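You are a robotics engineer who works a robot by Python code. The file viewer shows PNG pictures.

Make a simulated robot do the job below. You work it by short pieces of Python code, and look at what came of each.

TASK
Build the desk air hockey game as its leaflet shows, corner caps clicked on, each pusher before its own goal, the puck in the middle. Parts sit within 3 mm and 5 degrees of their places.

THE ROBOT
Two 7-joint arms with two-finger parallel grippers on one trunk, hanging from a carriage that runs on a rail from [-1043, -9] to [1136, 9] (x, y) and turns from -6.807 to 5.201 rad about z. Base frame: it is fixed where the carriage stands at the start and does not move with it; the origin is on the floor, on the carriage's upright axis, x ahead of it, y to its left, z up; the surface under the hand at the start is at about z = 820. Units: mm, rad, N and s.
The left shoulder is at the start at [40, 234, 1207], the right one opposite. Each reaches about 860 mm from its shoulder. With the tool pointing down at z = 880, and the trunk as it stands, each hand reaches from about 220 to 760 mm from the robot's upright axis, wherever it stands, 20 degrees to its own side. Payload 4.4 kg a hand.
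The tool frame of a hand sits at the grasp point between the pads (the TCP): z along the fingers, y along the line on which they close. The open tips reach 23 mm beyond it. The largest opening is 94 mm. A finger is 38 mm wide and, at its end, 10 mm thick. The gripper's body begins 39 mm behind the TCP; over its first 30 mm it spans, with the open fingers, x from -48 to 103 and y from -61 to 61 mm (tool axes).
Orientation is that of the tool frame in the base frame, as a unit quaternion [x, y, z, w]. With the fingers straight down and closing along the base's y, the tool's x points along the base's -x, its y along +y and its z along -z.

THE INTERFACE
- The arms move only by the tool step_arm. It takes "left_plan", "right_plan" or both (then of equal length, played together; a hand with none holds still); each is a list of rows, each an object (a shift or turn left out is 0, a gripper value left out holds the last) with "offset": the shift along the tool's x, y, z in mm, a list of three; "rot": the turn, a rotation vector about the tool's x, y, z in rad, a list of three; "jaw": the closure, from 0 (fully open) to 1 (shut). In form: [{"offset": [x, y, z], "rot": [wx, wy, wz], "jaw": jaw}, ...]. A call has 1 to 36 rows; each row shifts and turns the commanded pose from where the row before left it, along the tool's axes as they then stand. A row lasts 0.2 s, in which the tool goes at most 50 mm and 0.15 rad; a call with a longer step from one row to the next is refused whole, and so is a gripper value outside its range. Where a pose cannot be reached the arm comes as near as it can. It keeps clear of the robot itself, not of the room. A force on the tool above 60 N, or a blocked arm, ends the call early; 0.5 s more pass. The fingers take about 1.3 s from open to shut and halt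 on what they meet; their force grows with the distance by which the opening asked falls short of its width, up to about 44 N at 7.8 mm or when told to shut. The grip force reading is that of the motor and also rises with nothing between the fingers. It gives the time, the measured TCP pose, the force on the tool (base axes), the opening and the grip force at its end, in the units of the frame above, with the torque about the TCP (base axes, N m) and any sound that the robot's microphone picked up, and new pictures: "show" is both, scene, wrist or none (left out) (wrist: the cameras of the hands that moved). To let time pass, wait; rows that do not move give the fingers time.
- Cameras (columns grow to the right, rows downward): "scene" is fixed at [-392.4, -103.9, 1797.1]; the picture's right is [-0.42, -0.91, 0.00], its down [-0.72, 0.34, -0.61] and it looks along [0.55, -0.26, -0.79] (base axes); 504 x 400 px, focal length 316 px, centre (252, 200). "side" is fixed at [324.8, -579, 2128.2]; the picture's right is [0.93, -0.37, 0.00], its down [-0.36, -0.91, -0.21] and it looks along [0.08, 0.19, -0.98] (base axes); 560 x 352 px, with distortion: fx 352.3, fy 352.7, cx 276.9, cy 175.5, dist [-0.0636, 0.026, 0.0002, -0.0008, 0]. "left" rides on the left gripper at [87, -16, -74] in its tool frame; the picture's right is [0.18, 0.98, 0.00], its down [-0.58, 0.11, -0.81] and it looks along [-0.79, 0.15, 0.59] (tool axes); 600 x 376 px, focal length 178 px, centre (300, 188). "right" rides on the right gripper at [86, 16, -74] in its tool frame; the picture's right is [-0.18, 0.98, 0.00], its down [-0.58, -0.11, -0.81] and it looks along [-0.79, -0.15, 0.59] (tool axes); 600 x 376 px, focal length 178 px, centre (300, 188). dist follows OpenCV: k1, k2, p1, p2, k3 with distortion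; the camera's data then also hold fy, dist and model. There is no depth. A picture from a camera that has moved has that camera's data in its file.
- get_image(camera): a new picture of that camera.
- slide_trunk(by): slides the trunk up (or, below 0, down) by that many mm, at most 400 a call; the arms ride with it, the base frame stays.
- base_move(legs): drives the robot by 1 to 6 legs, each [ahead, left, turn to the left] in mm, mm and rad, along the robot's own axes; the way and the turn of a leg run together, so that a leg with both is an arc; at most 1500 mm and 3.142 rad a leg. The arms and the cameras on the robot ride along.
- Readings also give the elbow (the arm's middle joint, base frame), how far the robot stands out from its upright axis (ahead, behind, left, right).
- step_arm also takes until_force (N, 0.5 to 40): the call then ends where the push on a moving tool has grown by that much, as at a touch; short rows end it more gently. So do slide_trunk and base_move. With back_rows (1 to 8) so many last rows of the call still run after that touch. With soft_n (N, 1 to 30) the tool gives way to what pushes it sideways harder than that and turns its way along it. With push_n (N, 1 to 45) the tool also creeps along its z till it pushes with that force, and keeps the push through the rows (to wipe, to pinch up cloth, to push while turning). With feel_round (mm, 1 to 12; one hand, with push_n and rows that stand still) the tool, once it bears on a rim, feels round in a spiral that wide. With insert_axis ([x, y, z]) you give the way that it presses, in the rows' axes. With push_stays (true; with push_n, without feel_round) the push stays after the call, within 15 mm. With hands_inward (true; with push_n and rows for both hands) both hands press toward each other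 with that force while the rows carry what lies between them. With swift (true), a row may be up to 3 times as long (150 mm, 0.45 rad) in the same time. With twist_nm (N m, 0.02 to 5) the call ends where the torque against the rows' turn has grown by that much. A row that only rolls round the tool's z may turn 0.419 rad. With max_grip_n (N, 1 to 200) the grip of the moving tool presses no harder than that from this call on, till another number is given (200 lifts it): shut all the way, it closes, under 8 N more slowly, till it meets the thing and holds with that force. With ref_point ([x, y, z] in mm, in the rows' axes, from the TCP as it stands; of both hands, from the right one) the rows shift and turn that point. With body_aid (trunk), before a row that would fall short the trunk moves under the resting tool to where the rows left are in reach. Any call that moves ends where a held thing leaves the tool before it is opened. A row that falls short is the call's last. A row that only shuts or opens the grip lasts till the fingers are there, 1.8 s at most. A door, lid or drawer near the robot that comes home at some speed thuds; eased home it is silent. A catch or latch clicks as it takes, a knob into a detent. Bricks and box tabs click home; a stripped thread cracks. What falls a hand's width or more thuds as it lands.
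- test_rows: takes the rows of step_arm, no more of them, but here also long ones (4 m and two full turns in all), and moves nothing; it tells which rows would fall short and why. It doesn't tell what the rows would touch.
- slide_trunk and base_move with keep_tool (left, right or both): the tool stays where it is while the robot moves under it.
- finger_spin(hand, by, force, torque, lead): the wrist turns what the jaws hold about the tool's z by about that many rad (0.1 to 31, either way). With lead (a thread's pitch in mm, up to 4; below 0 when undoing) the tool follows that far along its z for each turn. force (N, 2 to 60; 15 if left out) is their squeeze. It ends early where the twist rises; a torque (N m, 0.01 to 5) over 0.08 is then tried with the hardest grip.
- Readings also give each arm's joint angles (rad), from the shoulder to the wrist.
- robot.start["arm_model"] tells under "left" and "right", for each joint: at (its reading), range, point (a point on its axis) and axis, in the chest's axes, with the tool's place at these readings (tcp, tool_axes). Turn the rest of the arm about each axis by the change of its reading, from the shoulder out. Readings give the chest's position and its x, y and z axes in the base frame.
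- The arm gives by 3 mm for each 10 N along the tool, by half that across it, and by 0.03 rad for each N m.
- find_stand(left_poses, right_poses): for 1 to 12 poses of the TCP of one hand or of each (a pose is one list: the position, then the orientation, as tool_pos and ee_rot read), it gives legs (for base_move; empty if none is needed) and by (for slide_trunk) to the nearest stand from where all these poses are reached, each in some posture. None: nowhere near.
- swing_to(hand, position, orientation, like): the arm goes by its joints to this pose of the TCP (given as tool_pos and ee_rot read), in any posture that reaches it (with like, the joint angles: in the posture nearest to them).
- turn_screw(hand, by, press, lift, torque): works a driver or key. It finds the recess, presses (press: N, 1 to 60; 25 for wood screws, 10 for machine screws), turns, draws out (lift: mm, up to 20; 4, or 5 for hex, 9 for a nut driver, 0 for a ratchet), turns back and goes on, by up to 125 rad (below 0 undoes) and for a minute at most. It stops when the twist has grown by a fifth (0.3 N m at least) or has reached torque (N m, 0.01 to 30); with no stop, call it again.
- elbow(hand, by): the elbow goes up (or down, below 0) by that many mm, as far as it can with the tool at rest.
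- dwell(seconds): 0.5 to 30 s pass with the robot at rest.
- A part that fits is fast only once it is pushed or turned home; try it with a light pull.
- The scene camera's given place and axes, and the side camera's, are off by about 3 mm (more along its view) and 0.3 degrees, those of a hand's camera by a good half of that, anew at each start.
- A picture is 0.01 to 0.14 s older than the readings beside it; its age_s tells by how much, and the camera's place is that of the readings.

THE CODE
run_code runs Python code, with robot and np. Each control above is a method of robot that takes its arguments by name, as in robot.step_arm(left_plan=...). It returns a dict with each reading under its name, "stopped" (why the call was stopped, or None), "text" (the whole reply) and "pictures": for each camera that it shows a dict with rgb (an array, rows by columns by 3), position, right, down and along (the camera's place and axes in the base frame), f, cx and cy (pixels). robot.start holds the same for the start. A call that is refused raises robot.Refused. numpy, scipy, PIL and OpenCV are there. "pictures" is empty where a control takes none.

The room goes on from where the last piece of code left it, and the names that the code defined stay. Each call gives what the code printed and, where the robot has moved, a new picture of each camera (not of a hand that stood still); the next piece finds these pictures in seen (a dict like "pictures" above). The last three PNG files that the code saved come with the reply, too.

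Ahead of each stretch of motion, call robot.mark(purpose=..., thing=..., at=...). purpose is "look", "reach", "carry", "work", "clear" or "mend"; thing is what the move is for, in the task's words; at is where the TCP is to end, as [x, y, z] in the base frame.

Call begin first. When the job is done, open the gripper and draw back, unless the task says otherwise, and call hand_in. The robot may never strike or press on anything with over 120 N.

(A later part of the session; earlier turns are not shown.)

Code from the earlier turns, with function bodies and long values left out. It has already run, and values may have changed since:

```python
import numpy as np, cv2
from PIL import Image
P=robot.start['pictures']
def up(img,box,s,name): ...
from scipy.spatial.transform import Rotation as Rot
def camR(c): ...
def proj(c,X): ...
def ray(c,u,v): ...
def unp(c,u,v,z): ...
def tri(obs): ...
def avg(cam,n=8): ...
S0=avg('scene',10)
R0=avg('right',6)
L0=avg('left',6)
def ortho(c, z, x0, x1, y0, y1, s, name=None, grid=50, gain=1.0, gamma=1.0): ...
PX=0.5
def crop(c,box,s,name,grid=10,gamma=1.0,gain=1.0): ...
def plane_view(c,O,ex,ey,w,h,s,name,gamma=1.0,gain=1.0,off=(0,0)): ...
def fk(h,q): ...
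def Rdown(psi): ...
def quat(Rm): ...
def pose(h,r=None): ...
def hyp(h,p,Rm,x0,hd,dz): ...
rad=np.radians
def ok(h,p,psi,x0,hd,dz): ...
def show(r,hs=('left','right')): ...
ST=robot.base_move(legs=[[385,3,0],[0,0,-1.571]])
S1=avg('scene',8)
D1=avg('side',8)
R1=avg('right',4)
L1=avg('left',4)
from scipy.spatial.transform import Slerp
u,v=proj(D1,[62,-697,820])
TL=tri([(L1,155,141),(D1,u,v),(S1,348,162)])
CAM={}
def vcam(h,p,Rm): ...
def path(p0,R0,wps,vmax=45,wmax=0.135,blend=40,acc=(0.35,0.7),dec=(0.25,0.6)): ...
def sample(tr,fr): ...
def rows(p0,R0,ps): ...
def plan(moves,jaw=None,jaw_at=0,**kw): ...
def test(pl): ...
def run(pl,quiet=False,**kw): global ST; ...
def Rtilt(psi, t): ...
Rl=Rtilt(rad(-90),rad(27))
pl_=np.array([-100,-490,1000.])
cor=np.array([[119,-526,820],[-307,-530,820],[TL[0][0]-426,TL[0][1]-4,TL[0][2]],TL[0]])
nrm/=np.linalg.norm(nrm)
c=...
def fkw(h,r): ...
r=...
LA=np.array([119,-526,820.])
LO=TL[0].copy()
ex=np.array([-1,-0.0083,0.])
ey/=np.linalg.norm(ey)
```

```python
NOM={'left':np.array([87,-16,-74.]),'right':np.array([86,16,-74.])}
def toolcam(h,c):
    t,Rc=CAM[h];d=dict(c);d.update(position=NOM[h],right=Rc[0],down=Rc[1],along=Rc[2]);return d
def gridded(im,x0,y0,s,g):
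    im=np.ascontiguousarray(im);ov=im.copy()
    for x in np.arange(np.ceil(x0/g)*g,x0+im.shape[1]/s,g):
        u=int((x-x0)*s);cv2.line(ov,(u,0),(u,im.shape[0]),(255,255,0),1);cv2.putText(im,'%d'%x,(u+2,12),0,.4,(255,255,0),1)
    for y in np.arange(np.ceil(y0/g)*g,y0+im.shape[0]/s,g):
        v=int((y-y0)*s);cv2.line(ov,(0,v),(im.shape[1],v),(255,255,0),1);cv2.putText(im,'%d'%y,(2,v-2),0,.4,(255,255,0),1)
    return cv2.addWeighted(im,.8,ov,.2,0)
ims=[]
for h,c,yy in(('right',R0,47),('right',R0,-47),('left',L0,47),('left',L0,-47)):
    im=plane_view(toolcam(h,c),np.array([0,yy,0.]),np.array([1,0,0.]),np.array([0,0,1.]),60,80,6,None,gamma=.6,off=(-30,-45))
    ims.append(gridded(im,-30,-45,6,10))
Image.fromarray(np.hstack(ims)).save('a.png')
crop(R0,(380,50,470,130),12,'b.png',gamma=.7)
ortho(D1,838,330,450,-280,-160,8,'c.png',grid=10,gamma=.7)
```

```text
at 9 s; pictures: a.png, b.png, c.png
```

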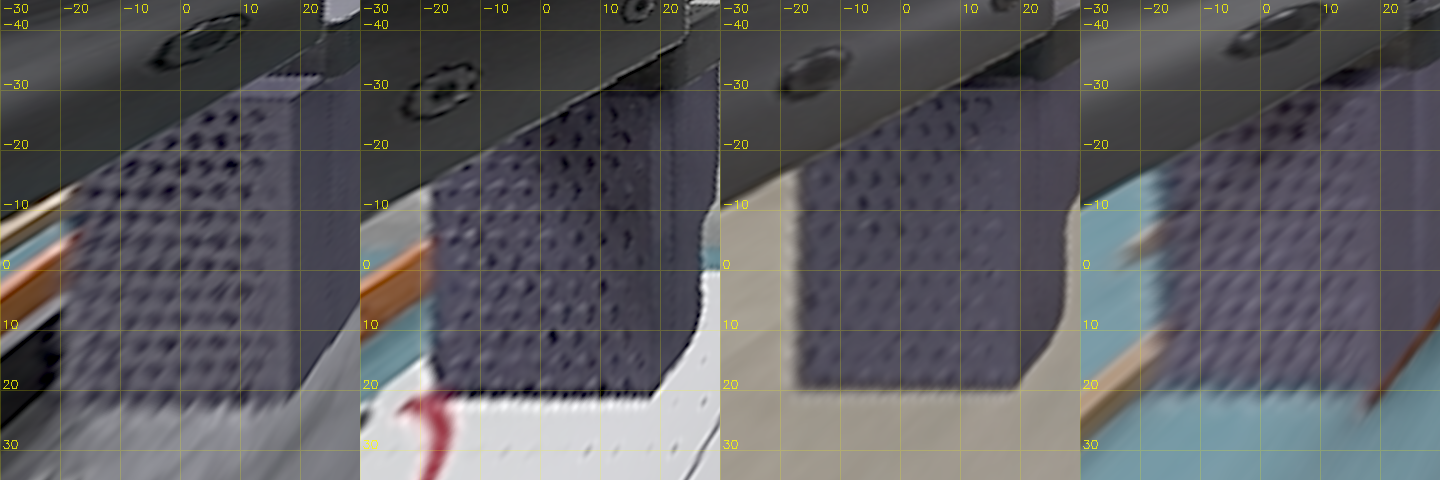

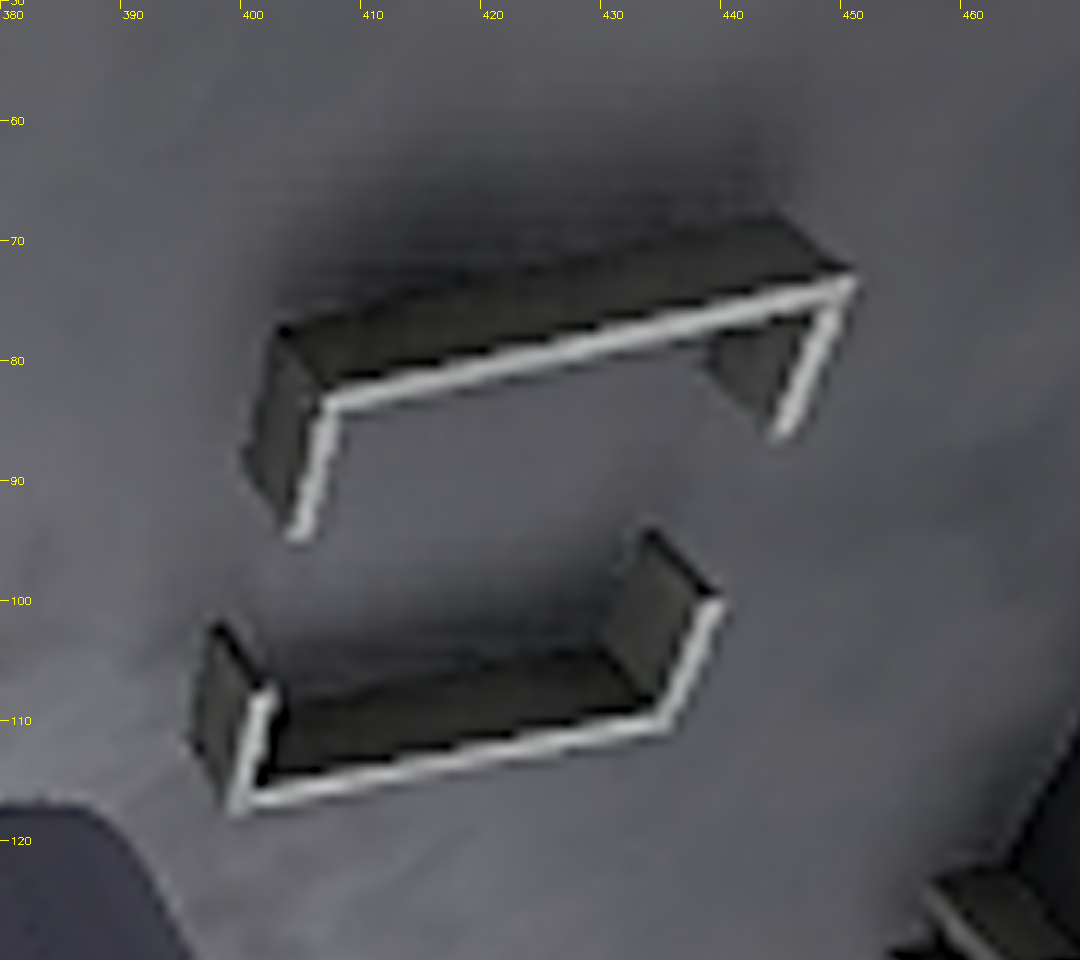

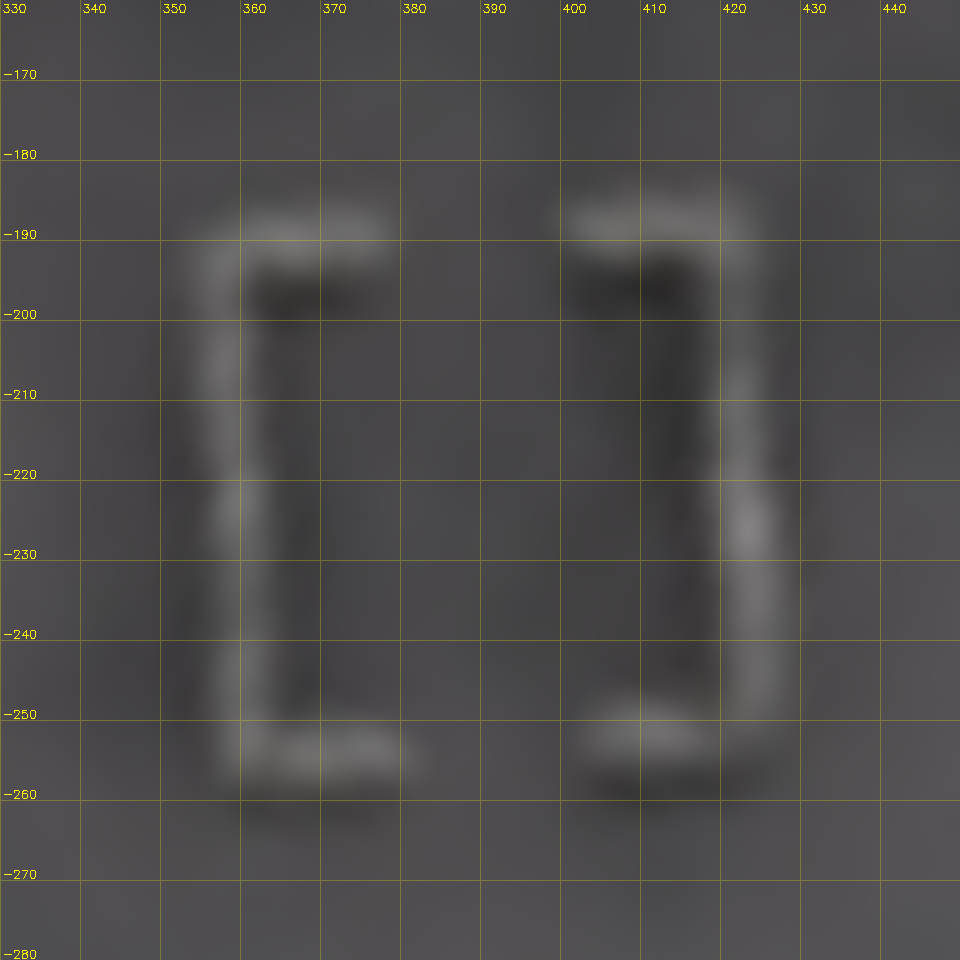

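```python
prs=[((407.4,83.6),(358,-190)),((449.8,73.9),(421.8,-187.8)),((399.9,116.9),(424.5,-251.8)),((435,110),(421.8,-187.8))]
# right camera at start looked toward +x: near wall is the -x one
pairs=[((407.4,83.6),(360.5,-254.3)),((449.8,73.9),(358,-190)),((399.9,116.9),(424.5,-251.8)),((435,110),(421.8,-187.8))]
for (u,v),xy in pairs:
    print(tri([(R0,u,v),(D1,*proj(D1,[*xy,838]))]))
for z in(832,836,840,844):
    T=[unp(R0,u,v,z) for (u,v),xy in pairs];print(z,np.round(T,1).tolist(),np.linalg.norm(T[0]-T[1]),np.linalg.norm(T[0]-T[2]))
    for zb in(820,822,824,826): print('   ',zb,unp(R0,403,77.3,zb).round(1),unp(R0,445,67.5,zb).round(1))
im1=ortho(D1,828,50,140,-240,-150,8,None,grid=10,gamma=.7);im2=ortho(S0,828,50,140,-240,-150,8,None,grid=10,gamma=.7)
Image.fromarray(np.hstack([im1,im2])).save('a.png')
```

```text
(array([ 360.29355091, -257.55623549,  849.37931027]), [array([ 0.28, -0.13]), array([0.06, 0.08])])
(array([ 357.85583403, -193.22790079,  847.82772329]), [array([ 0.24, -0.13]), array([0.05, 0.05])])
(array([ 423.48915176, -254.67327562,  849.85058603]), [array([-0.07,  0.01]), array([-0.04, -0.02])])
(array([ 421.12037512, -191.39235605,  848.67931998]), [array([ 0.26, -0.11]), array([0.06, 0.07])])
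832 [[369.5, -249.6, 832.0], [366.1, -182.7, 832.0], [436.4, -245.7, 832.0], [433.2, -180.3, 832.0]] 66.92435518338522 66.94513191080937
    820 [ 363.  -254.8  820. ] [ 359.8 -187.6  820. ]
    822 [ 362.  -255.7  822. ] [ 358.8 -188.9  822. ]
    824 [ 361.  -256.6  824. ] [ 357.8 -190.2  824. ]
    826 [ 360.1 -257.5  826. ] [ 356.9 -191.5  826. ]
836 [[367.4, -251.5, 836.0], [364.1, -185.4, 836.0], [433.5, -247.7, 836.0], [430.3, -183.0, 836.0]] 66.13235098003157 66.15288182902455
    820 [ 363.  -254.8  820. ] [ 359.8 -187.6  820. ]
    822 [ 362.  -255.7  822. ] [ 358.8 -188.9  822. ]
    824 [ 361.  -256.6  824. ] [ 357.8 -190.2  824. ]
    826 [ 360.1 -257.5  826. ] [ 356.9 -191.5  826. ]
840 [[365.3, -253.4, 840.0], [362.0, -188.2, 840.0], [430.6, -249.6, 840.0], [427.4, -185.8, 840.0]] 65.34034677667796 65.3606317472399
    820 [ 363.  -254.8  820. ] [ 359.8 -187.6  820. ]
    822 [ 362.  -255.7  822. ] [ 358.8 -188.9  822. ]
    824 [ 361.  -256.6  824. ] [ 357.8 -190.2  824. ]
    826 [ 360.1 -257.5  826. ] [ 356.9 -191.5  826. ]
844 [[363.2, -255.3, 844.0], [359.9, -190.9, 844.0], [427.7, -251.6, 844.0], [424.6, -188.5, 844.0]] 64.54834257332423 64.56838166545515
    820 [ 363.  -254.8  820. ] [ 359.8 -187.6  820. ]
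    822 [ 362.  -255.7  822. ] [ 358.8 -188.9  822. ]
    824 [ 361.  -256.6  824. ] [ 357.8 -190.2  824. ]
    826 [ 360.1 -257.5  826. ] [ 356.9 -191.5  826. ]
at 9 s; pictures: a.png
```

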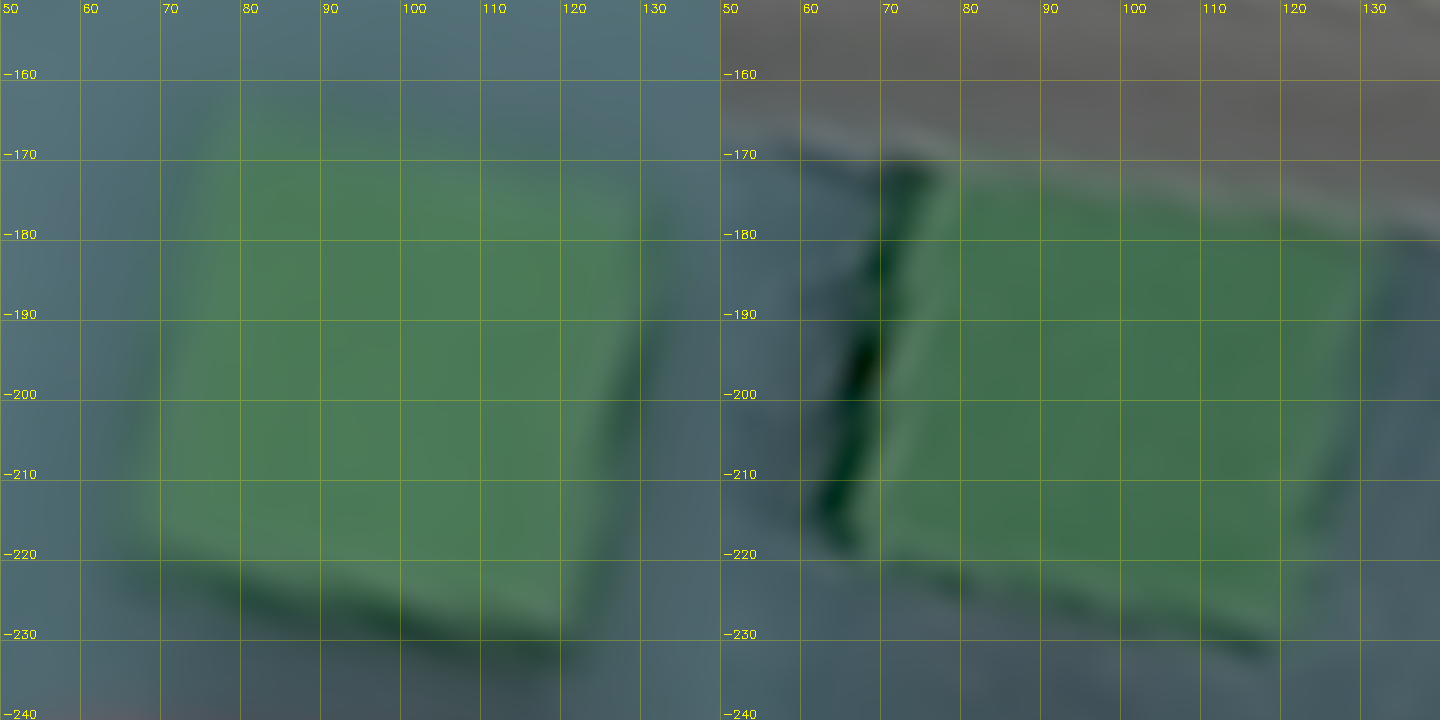

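```python
def J(w): return float(np.clip(1-w/94,0,1))
LOG=[]   # hand pictures with their readings
def snap(h,tag,n=4):
    c=avg(h,n);p,Rm=pose(h);c.update(hand=h,tag=tag,tp=p,tR=Rm,w=ST[h+'_grip_width']);LOG.append(c)
    t=Rm.T@(c['position']-p)-NOM[h]
    print('snap',len(LOG)-1,tag,'cam-based tcp',(c['position']-Rm@NOM[h]).round(1),'reading',p);return c
for h,c,r in(('left',L0,robot.start),('right',R0,robot.start),('left',L1,ST),('right',R1,ST)):
    p,Rm=pose(h,r);c.update(hand=h,tag='start',tp=p,tR=Rm,w=94);LOG.append(c)
pl=plan({'right':[([99.5,-197,935],Rdown(rad(-101)))]},jaw={'right':J(76)})
test(pl)
robot.mark(purpose='reach',thing='green pad',at=[99.5,-197,935])
r=run(pl); c=snap('right','over pad')
ortho(c,828,50,150,-250,-150,8,'a.png',grid=10,gamma=.7)
```

```text
[10] right hand would fall short: row 3, 4, 5, 6, 7, 8, 9 (row 3: joint 4 at its end (1 is at the shoulder); short by 28.0 mm and 0.017 rad; another posture of the arm reaches the last pose; with body_aid the robot looks for a place from which the rows are in reach)
t 9.6 stopped: None
  right [-8.6, -268.9, 1181.5] psi -90.97 z [-0.001  0.001 -1.   ] F [-0.5, 0.5, -0.2] T [0.0, -0.02, -0.03] w 76.1 g 0.0
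     q [-0.6, 1.279, 0.709, 2.513, 1.497, -1.815, 0.798] elbow [-209.7, -20.7, 1271.0]
  > right hand out of reach, approached as far as the arm can: row 3 (row 3: joint 4 at its end (1 is at the shoulder); short by 23.0 mm and 0.017 rad)
  > right joints allow a turn about the tool's z of: [2.094, -3.665]
  chest [390.5, 3.7, 1354.7] [389.4, -0.4, -1.546]
snap 4 over pad cam-based tcp [  -7.1 -268.3 1182. ] reading [  -8.6 -268.9 1181.5]
at 10 s; pictures: scene, right, side, a.png
```

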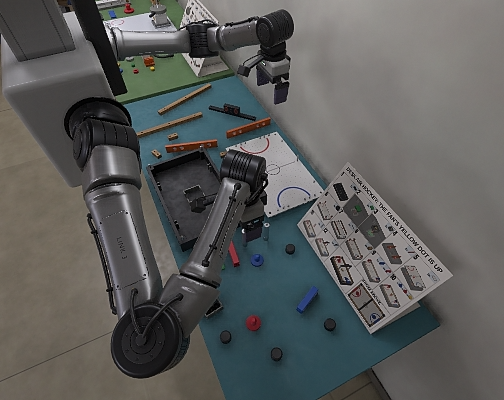

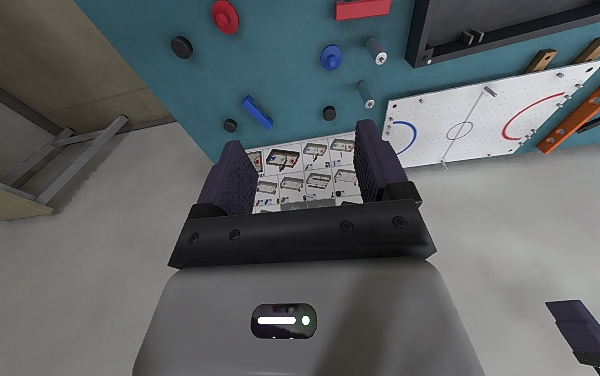

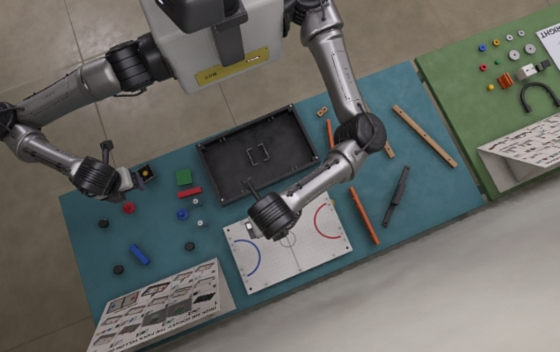

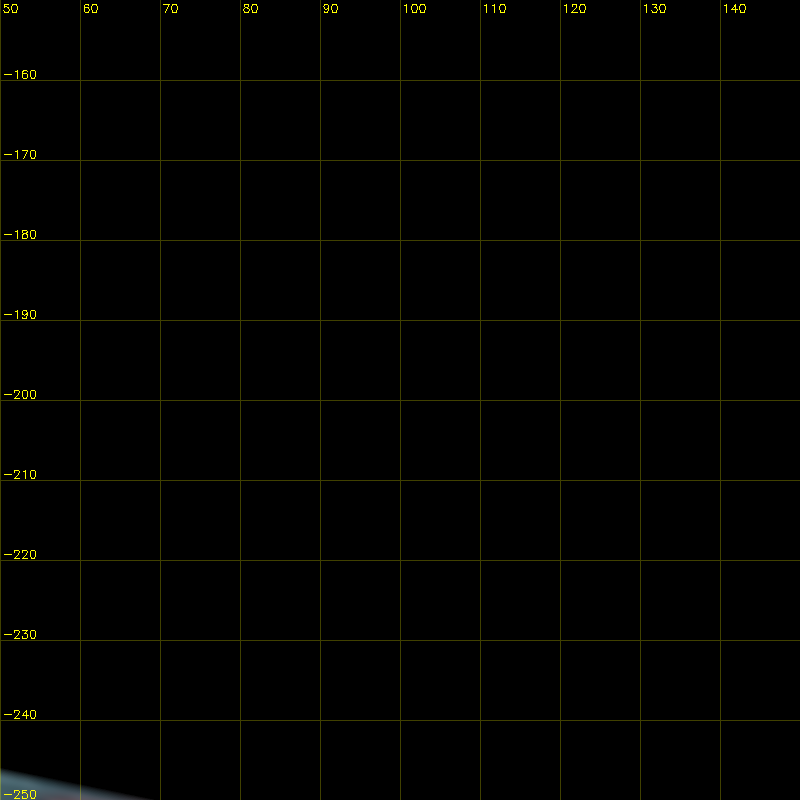

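```python
def okplan(pl,verbose=True):
    r=robot.test_rows(**{k:v[:36] for k,v in pl.items()});good='fall short' not in r['text']
    if verbose and not good: print('TEST',[len(v) for v in pl.values()],r['text'])
    return good
def go(moves,jaw=None,jaw_at=0,step={},quiet=False,**kw):
    pl=plan(moves,jaw,jaw_at,**kw)
    if not okplan(pl): raise RuntimeError('path not run')
    r=run(pl,quiet,**step)
    if r['stopped']: print('STOPPED',r['stopped'])
    return r
robot.mark(purpose='reach',thing='green pad',at=[99.5,-197,920])
r=go({'right':[([20,-262,1040],Rdown(rad(-96))),([99.5,-197,920],Rdown(rad(-101)))]},blend=60)
c=snap('right','over pad')
ortho(c,828,50,150,-250,-150,8,'a.png',grid=10,gamma=.7)
```

```text
t 11.9 stopped: None
  right [102.5, -197.6, 922.7] psi -100.87 z [ 0.001 -0.002 -1.   ] F [0.7, 0.4, -0.9] T [-0.02, -0.01, 0.0] w 76.1 g 0.1
     q [-0.412, 0.949, -0.442, 2.395, 0.529, -1.497, 1.089] elbow [-141.9, 15.6, 1135.9]
  > right joints allow a turn about the tool's z of: [3.142, -4.538]
  chest [389.7, 3.7, 1355.7] [389.4, -0.4, -1.546]
snap 5 over pad cam-based tcp [ 104.  -196.   922.5] reading [ 102.5 -197.6  922.7]
at 12 s; pictures: scene, right, side, a.png
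```

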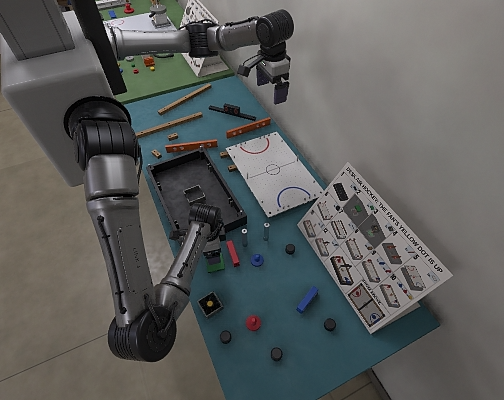

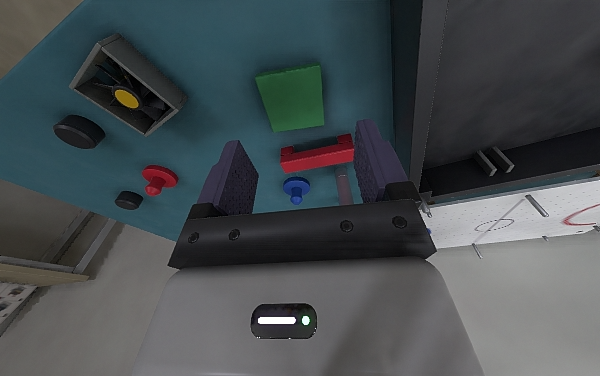

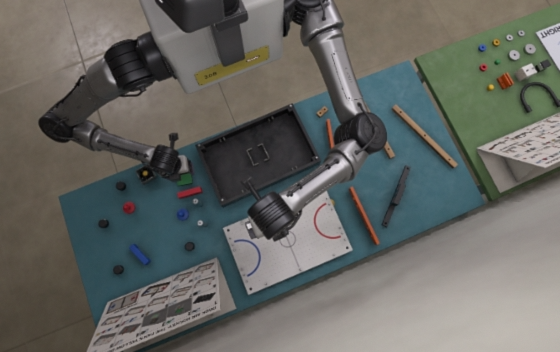

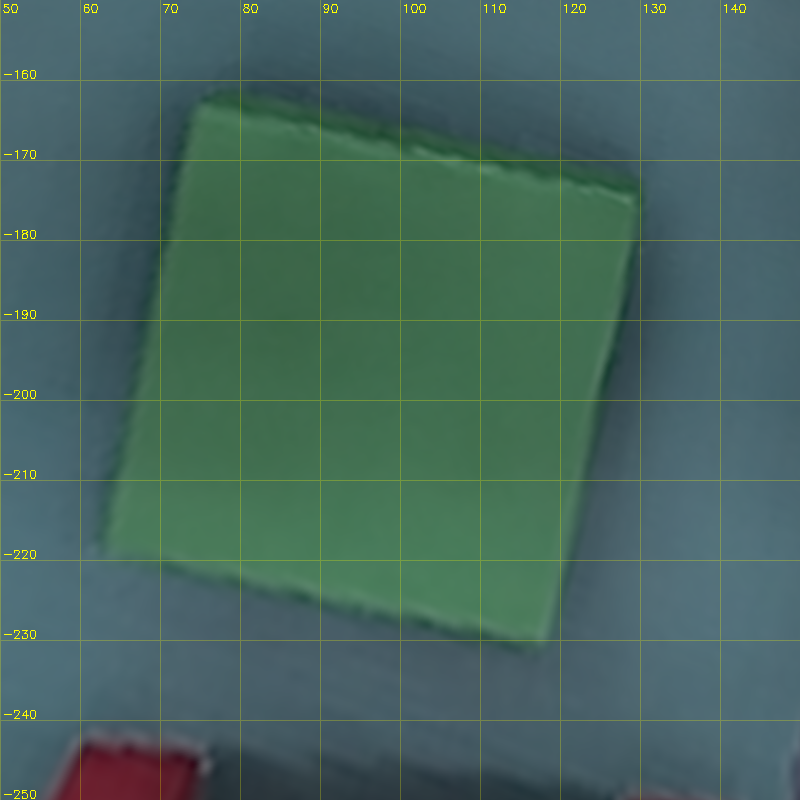

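```python
def grip(h,w=0,**kw):
    return run({h+'_plan':[{'jaw':J(w)}]},**kw)
robot.mark(purpose='reach',thing='green pad',at=[95.5,-197.5,846.5])
r=go({'right':[([95.5,-197.5,880],Rdown(rad(-102.2))),([95.5,-197.5,846.5],None)]},blend=15)
c=snap('right','at pad')
ortho(c,828.5,50,150,-250,-150,8,'a.png',grid=10,gamma=.7)
```

```text
t 13.5 stopped: None
  right [97.1, -197.2, 845.4] psi -102.09 z [ 0.002  0.001 -1.   ] F [-0.2, -0.1, -0.2] T [-0.01, 0.0, -0.01] w 76.1 g 0.1
     q [-0.407, 0.857, -0.504, 2.162, 0.443, -1.339, 1.018] elbow [-116.5, 27.9, 1107.5]
  > right joints allow a turn about the tool's z of: [3.142, -5.061]
  chest [389.7, 3.7, 1355.6] [389.4, -0.4, -1.546]
snap 6 at pad cam-based tcp [  97.7 -197.   845.4] reading [  97.1 -197.2  845.4]
at 14 s; pictures: scene, right, side, a.png
```

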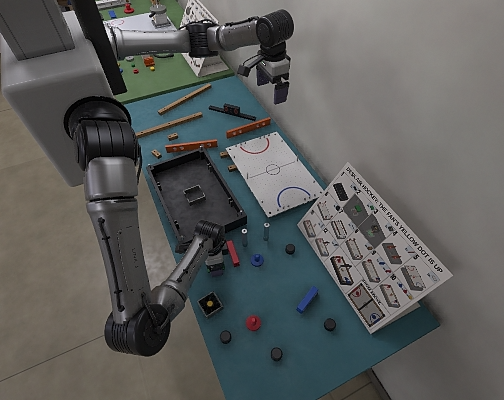

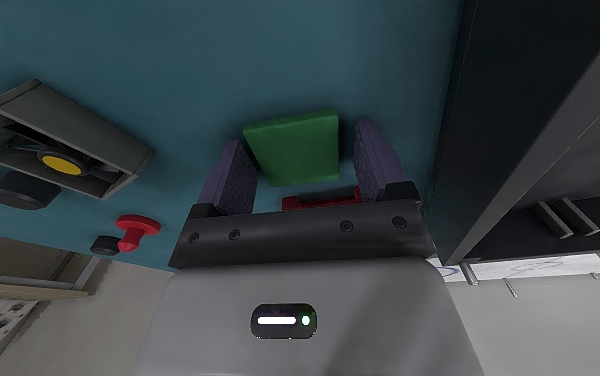

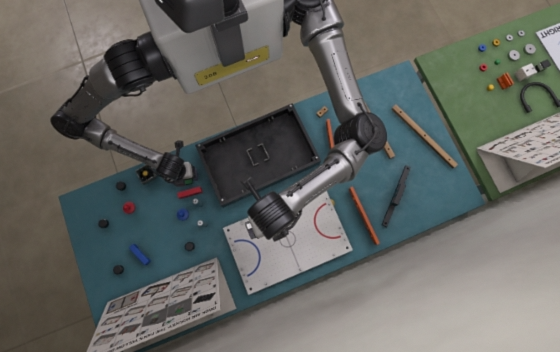

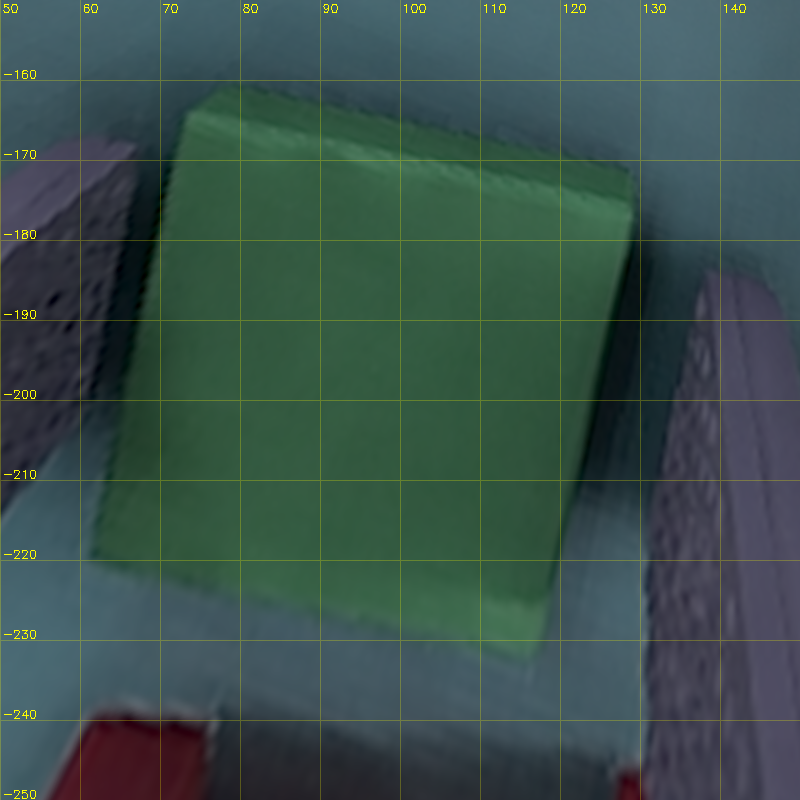

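```python
from scipy.optimize import least_squares
from scipy.ndimage import map_coordinates, gaussian_filter1d
def seg(a,b,n=12,m=0.1):
    a=np.array(a,float);b=np.array(b,float);t=np.linspace(m,1-m,n)[:,None];d=(b-a)/np.linalg.norm(b-a)
    return np.hstack([a+t*(b-a),np.tile(d,(n,1))])
def circ(cx,cy,z,r,n=24,a0=0,a1=360):
    a=np.radians(np.linspace(a0,a1,n,endpoint=False))
    return np.stack([cx+r*np.cos(a),cy+r*np.sin(a),np.full(n,z),-np.sin(a),np.cos(a),0*a],1)
def rect(l,w,z,n=12,m=.1):
    c=[(-l/2,-w/2,z),(l/2,-w/2,z),(l/2,w/2,z),(-l/2,w/2,z)]
    return np.vstack([seg(c[i],c[(i+1)%4],n,m) for i in range(4)])
def place(E,x,y,z,yaw,rx=0,ry=0):
    M=Rot.from_euler('xyz',[rx,ry,yaw],degrees=True).as_matrix()
    return np.hstack([E[:,:3]@M.T+[x,y,z],E[:,3:]@M.T])
def hand_mask(c,uv):
    # true where the picture is free of the gripper
    if 'hand' not in c: return np.ones(len(uv),bool)
    tc=toolcam(c['hand'],c);m=np.zeros((376,600),np.uint8);w=c['w']/2
    for s in(1,-1):
        pts=[[x,s*y,z] for x in(-19,19) for y,z in((w,22.5),(w+9,20),(w+14,-10),(w+19,-35),(w,-35))]
        cv2.fillConvexPoly(m,cv2.convexHull(proj(tc,np.array(pts)).round().astype(np.int32)),1)
    body=[[168,264],[180,218],[420,197],[440,255],[485,376],[130,376]] if c['hand']=='right' else [[160,262],[178,203],[425,220],[438,268],[472,376],[115,376]]
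    cv2.fillConvexPoly(m,cv2.convexHull(np.array(body,np.int32)),1);m=cv2.dilate(m,np.ones((3,3),np.uint8))
    ii=np.clip(np.nan_to_num(uv).astype(int),0,[599,375]);return m[ii[:,1],ii[:,0]]==0
def find_edges(c,E,rng,thr=3.0,pol=0):
    uv=proj(c,E[:,:3]);t=proj(c,E[:,:3]+.3*E[:,3:])-uv;t/=np.linalg.norm(t,axis=1)[:,None]+1e-12;nr=np.stack([-t[:,1],t[:,0]],1)
    src=c.get('fl',c['rgb']).astype(np.float32);H,W=src.shape[:2]
    ok=np.isfinite(uv).all(1)&(uv[:,0]>3)&(uv[:,0]<W-3)&(uv[:,1]>3)&(uv[:,1]<H-3)&hand_mask(c,uv)
    uv=np.nan_to_num(uv);nr=np.nan_to_num(nr);t=np.nan_to_num(t)
    s=np.arange(-rng-1.5,rng+1.51,.25);prof=0
    for k in(-.8,0,.8):
        q=uv[:,None]+s[None,:,None]*nr[:,None]+k*t[:,None]-PX
        prof=prof+cv2.remap(src,q[...,0].astype(np.float32),q[...,1].astype(np.float32),cv2.INTER_CUBIC)/3
    g3=gaussian_filter1d(prof,2.0,axis=1,order=1)*4
    g=np.linalg.norm(g3,axis=2)/1.73
    if pol: g=np.clip(pol*g3.mean(2),0,None)
    gw=g*np.exp(-.5*(s/(1.3*rng))**2);gw[:,:6]=0;gw[:,-6:]=0
    i=gw.argmax(1);i=np.clip(i,1,len(s)-2);a=np.arange(len(i))
    for _ in range(3): i=np.clip(i+(g[a,i+1]>g[a,i]).astype(int)-(g[a,i-1]>g[a,i]).astype(int),1,len(s)-2)
    y0,y1,y2=g[a,i-1],g[a,i],g[a,i+1];d=np.clip((y0-y2)/(2*(y0-2*y1+y2)-1e-9),-1,1)
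    off=s[i]+.25*d;ok&=(y1>thr)&(abs(off)<rng+.3)
    return uv+off[:,None]*nr,nr,ok
def fit(cams,model,p0,free,rngs=(4,2.5,1.5,1.2),thr=3.0,pol=0,prior=None,verbose=True):
    """model(params dict, k)-> edges (N,6) in base frame for camera k"""
    if isinstance(cams,dict):cams=[cams]
    p=dict(p0)
    for rg in rngs:
        ob=[find_edges(c,model(p,k),rg,thr,pol) for k,c in enumerate(cams)]
        def res(x):
            q=dict(p);q.update(zip(free,x));o=[]
            for k,c in enumerate(cams):
                m,nr,ok=ob[k];o.append((((proj(c,model(q,k)[:,:3])-m)*nr).sum(1))[ok])
            if prior: o.append(np.array([(q[n]-v)/s*.3 for n,(v,s) in prior.items()]))
            return np.concatenate(o)
        s=least_squares(res,[p[f] for f in free],loss='cauchy',f_scale=max(.3,rg/5),diff_step=None,x_scale=1.0)
        p.update(zip(free,s.x))
    if verbose: print({k:round(float(v),2) for k,v in p.items()},'n',len(s.fun),'med %.2f'%np.median(abs(s.fun)))
    return p
def overlay(c,E,name=None,s=None,pad=12,gamma=.75,gain=1.0,size=900,box=None):
    uv=proj(c,E[:,:3]);H,W=c['rgb'].shape[:2];v=uv[np.isfinite(uv).all(1)];v=v[(v[:,0]>0)&(v[:,0]<W)&(v[:,1]>0)&(v[:,1]<H)]
    if box is None:
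        x0,y0=np.maximum(v.min(0)-pad,0).astype(int);x1,y1=np.minimum(v.max(0)+pad,[W,H]).astype(int)
    else: x0,y0,x1,y1=box
    s=s or min(size/(x1-x0),size/(y1-y0),14)
    im=crop(c,(x0,y0,x1,y1),s,None,grid=20,gamma=gamma,gain=gain)
    for a in v: cv2.circle(im,(int((a[0]-x0)*s*16),int((a[1]-y0)*s*16)),24,(255,0,255),-1,cv2.LINE_AA,4)
    if name:Image.fromarray(im).save(name)
    return im
def side_by(ims,name):
    H=max(i.shape[0] for i in ims);Image.fromarray(np.hstack([np.pad(i,((0,H-i.shape[0]),(0,4),(0,0))) for i in ims])).save(name)
mpad=lambda p,k=0:place(rect(p['l'],p['w'],0),p['x'],p['y'],p['z'],p['yaw'])
ims=[]
for i,z in((5,829),(6,830.4)):
    p=fit(LOG[i],mpad,dict(x=96,y=-196.8,z=z,yaw=-12.2,l=56,w=56),['x','y','z','yaw'],rngs=(2,1.5,1.2));ims.append(overlay(LOG[i],mpad(p),size=700))
side_by(ims,'a.png')
```

```text
{'x': 97.15, 'y': -195.36, 'z': 830.65, 'yaw': -11.8, 'l': 56.0, 'w': 56.0} n 48 med 0.14
{'x': 96.18, 'y': -195.51, 'z': 830.9, 'yaw': -12.23, 'l': 56.0, 'w': 56.0} n 48 med 0.24
at 14 s; pictures: a.png
```

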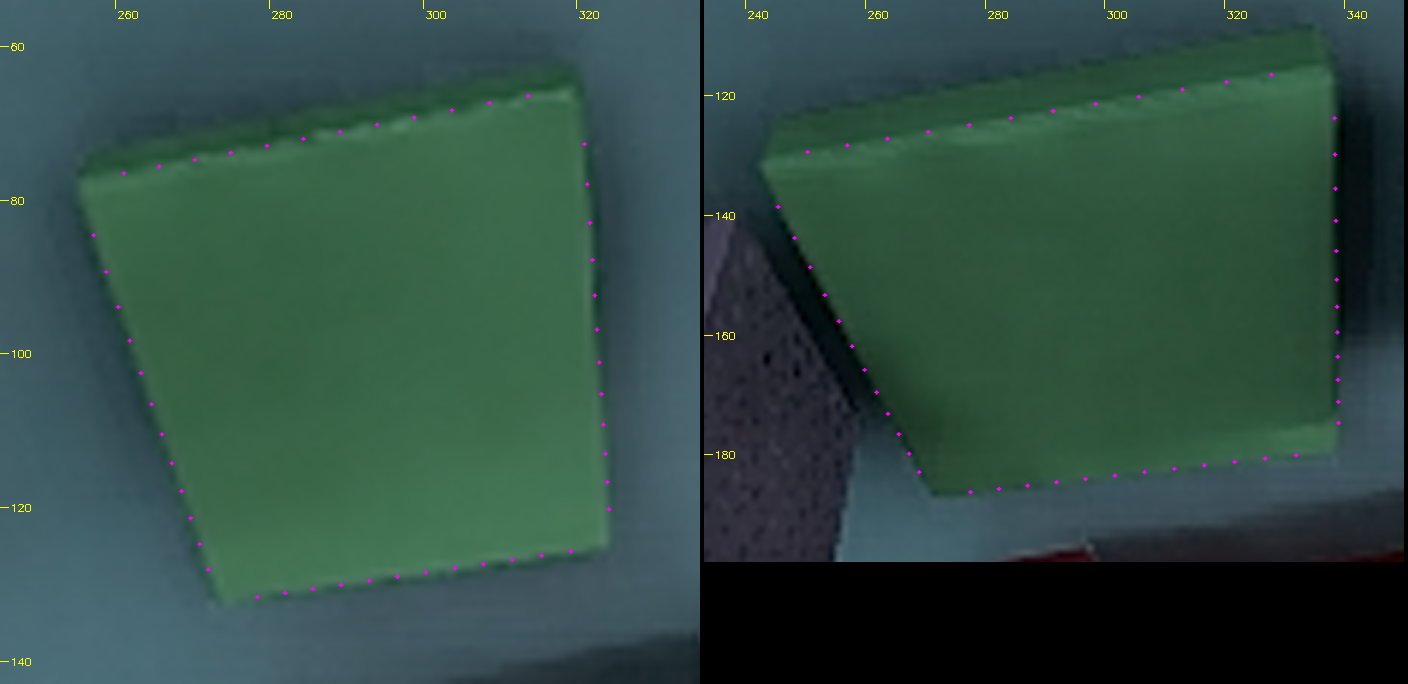

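```python
def nudge_rows(h,d,dpsi=0,n=1):
    p,Rm=pose(h);return [{'offset':(Rm.T@np.array(d,float)/n).tolist(),'rot':[0,0,-rad(dpsi)/n]} for i in range(n)]
rs=nudge_rows('right',[-1.3,1.4,2.8]);rs[0]['jaw']=J(66)
r=run({'right_plan':rs+[{'jaw':1.0}]},max_grip_n=22)
c=snap('right','pad held');c_grip=c
p=fit(c,mpad,dict(x=96,y=-195.6,z=830.8,yaw=-12.2,l=56,w=56),['x','y','z','yaw'],rngs=(2,1.5,1.2))
overlay(c,mpad(p),'a.png',pad=40)
```

```text
t 14.8 stopped: None
  right [95.3, -195.4, 848.4] psi -102.09 z [ 0.002  0.001 -1.   ] F [0.0, -0.3, -0.1] T [-0.04, 0.0, -0.01] w 57.3 g 19.9
     q [-0.419, 0.867, -0.497, 2.178, 0.447, -1.339, 1.023] elbow [-118.7, 29.5, 1111.2]
  > right joints allow a turn about the tool's z of: [3.142, -5.061]
  chest [389.7, 3.7, 1355.6] [389.4, -0.4, -1.546]
snap 7 pad held cam-based tcp [  95.8 -194.9  848.9] reading [  95.3 -195.4  848.4]
{'x': 96.0, 'y': -195.58, 'z': 831.53, 'yaw': -11.61, 'l': 56.0, 'w': 56.0} n 25 med 0.12
at 15 s; pictures: scene, right, side, a.png
```

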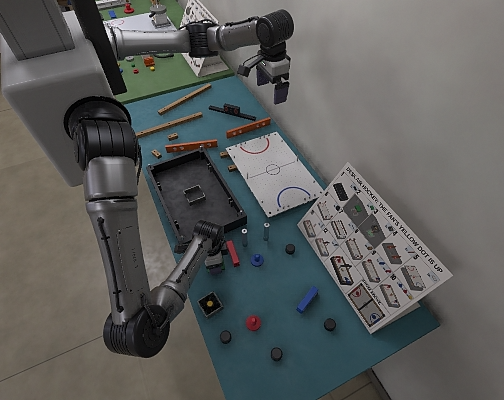

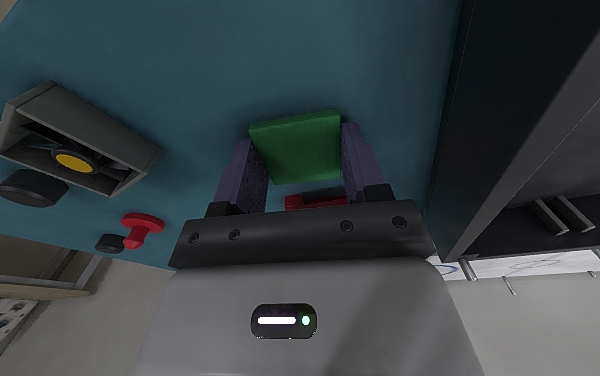

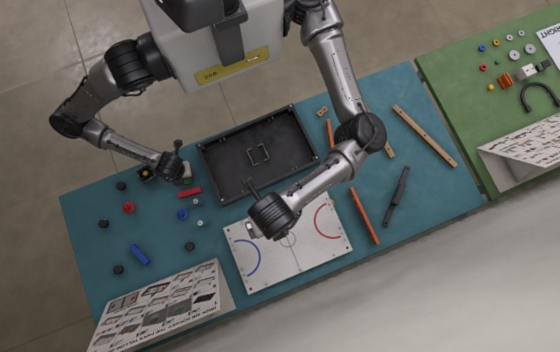

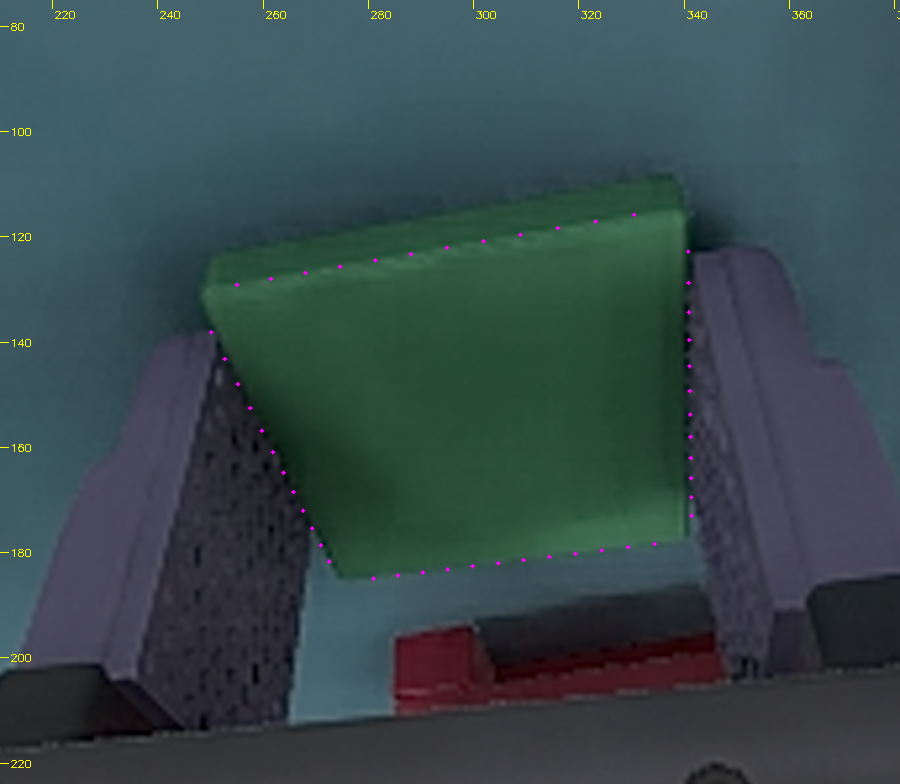

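```python
robot.mark(purpose='carry',thing='green pad',at=[390.5,-224.5,872])
r=go({'right':[([95.3,-200,930],None),([240,-225,930],Rdown(rad(-95))),([390.5,-224.5,925],Rdown(rad(-87.9))),([390.5,-224.5,892],None)]},blend=25)
c=snap('right','pad over bracket')
def mbr(p,k=0):
    E=[]
    for s in(1,-1):
        for a in(p['i']/2,p['i']/2+p['t']):
            E+= [seg([s*a,-30,0],[s*a,30,0],10)]
            for q in(1,-1): E+=[seg([s*13,q*a,0],[s*30,q*a,0],4)]
    return place(np.vstack(E),p['x'],p['y'],p['z'],p['yaw'])
overlay(c,mbr(dict(x=390.7,y=-224.2,z=848,yaw=2.1,i=61,t=3)),'a.png',pad=40)
```

```text
t 18.2 stopped: None
  right [390.8, -226.0, 893.4] psi -88.06 z [ 0.003  0.    -1.   ] F [-0.2, 0.0, 0.0] T [0.01, -0.01, 0.01] w 57.3 g 19.5
     q [0.047, 0.208, -1.026, 2.039, 0.154, -1.88, 1.07] elbow [109.0, -78.6, 984.5]
  > right joints allow a turn about the tool's z of: [1.745, -5.411]
  chest [389.7, 3.7, 1356.0] [389.4, -0.4, -1.546]
snap 8 pad over bracket cam-based tcp [ 391.  -223.7  893.4] reading [ 390.8 -226.   893.4]
at 18 s; pictures: scene, right, side, a.png
```

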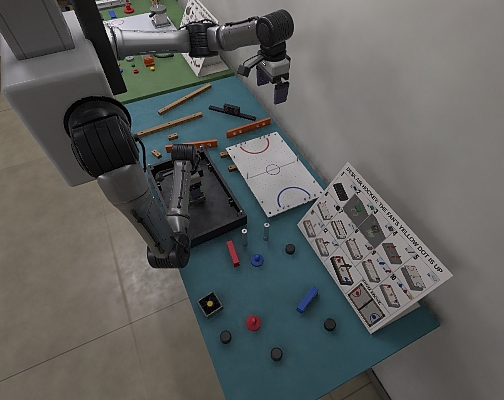

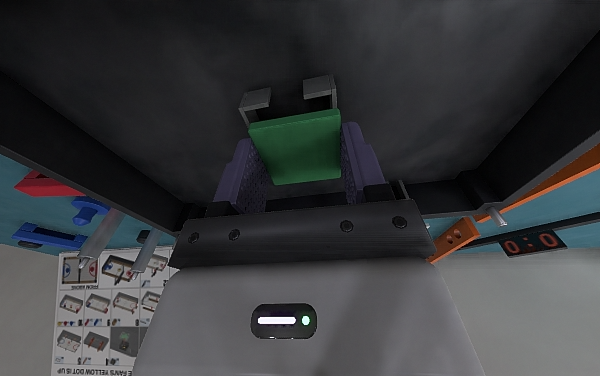

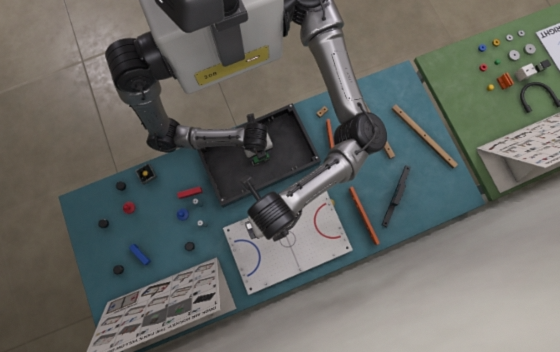

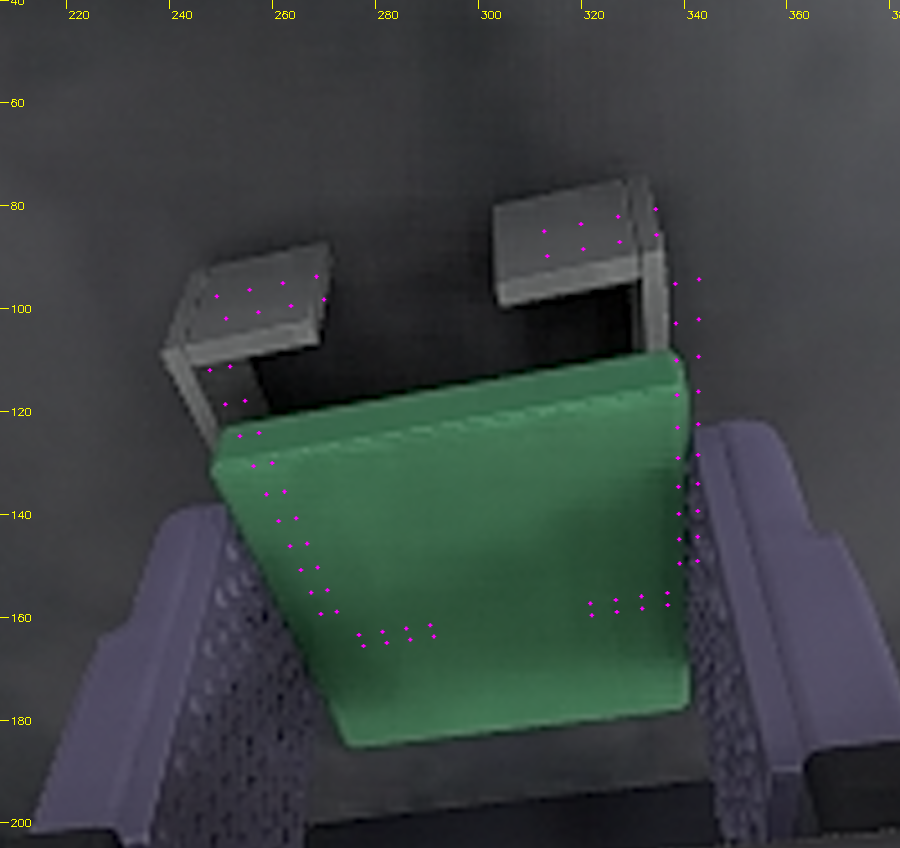

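```python
c=LOG[8]
for a,b in(((451.3,73),(239,109)),((435.8,110.8),(336.3,88.3)),((445,86.5),(269,104.5)),((439.5,99.3),(303.8,97.3)),((445,67.5),(245,93))):
    print(tri([(R0,*a),(c,*b)]))
def mbr2(p,k=0):
    if k==0: return mbr(p)
    E=[]
    for s in(1,-1):
        for a in(p['i']/2,p['i']/2+p['t']):
            E+=[seg([s*a,30,0],[s*a,18,0],5),seg([s*13,a,0],[s*30,a,0],8)]
    return place(np.vstack(E),p['x'],p['y'],p['z'],p['yaw'])
```

```text
(array([ 353.77541147, -195.59907859,  853.74048116]), [array([ 0.18, -0.14]), array([0.28, 0.13])])
(array([ 419.06472562, -192.50401401,  853.26504034]), [array([ 0.36, -0.49]), array([1.22, 0.64])])
(array([ 374.63476903, -195.79878668,  853.45804812]), [array([ 0.2 , -0.18]), array([0.37, 0.19])])
(array([ 397.7403223 , -194.86929268,  852.48241052]), [array([ 0.05, -0.02]), array([-0.02, -0.  ])])
(array([ 353.86458713, -195.36678032,  832.18123037]), [array([ 0.09, -0.07]), array([0.08, 0.05])])
at 18 s; pictures: none, as the robot has not moved
```

```python
c=LOG[8]
pb=fit(c,lambda p,k:mbr2(p,1),dict(x=387.3,y=-226.8,z=853,yaw=2.3,i=60,t=3),['x','y','z','yaw'],rngs=(2,1.5,1.2))
pb2=fit(c,lambda p,k:mbr2(p,1),pb,['x','y','z','yaw','t'],rngs=(1.5,1.2))
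pb0=fit(R0,mbr,dict(pb),['x','y','z','yaw'],rngs=(.8,.8),thr=3)
hm=hand_mask
hand_mask=lambda c,uv:np.ones(len(uv),bool)
pp=fit(c,mpad,dict(x=391,y=-226,z=873,yaw=2.2,l=58,w=58),['x','y','z','yaw'],rngs=(2,1.5,1.2))
hand_mask=hm
side_by([overlay(c,np.vstack([mbr2(pb,1),mpad(pp)]),pad=20,size=800),overlay(R0,mbr(pb0),size=700)],'a.png')
```

```text
{'x': 387.12, 'y': -226.97, 'z': 852.41, 'yaw': 2.62, 'i': 60.0, 't': 3.0} n 52 med 0.10
{'x': 387.11, 'y': -226.99, 'z': 852.37, 'yaw': 2.62, 'i': 60.0, 't': 3.01} n 52 med 0.10
{'x': 386.87, 'y': -225.02, 'z': 850.51, 'yaw': 2.62, 'i': 60.0, 't': 3.0} n 52 med 0.07
{'x': 390.7, 'y': -227.23, 'z': 873.29, 'yaw': 2.07, 'l': 58.0, 'w': 58.0} n 45 med 0.16
at 18 s; pictures: a.png
```

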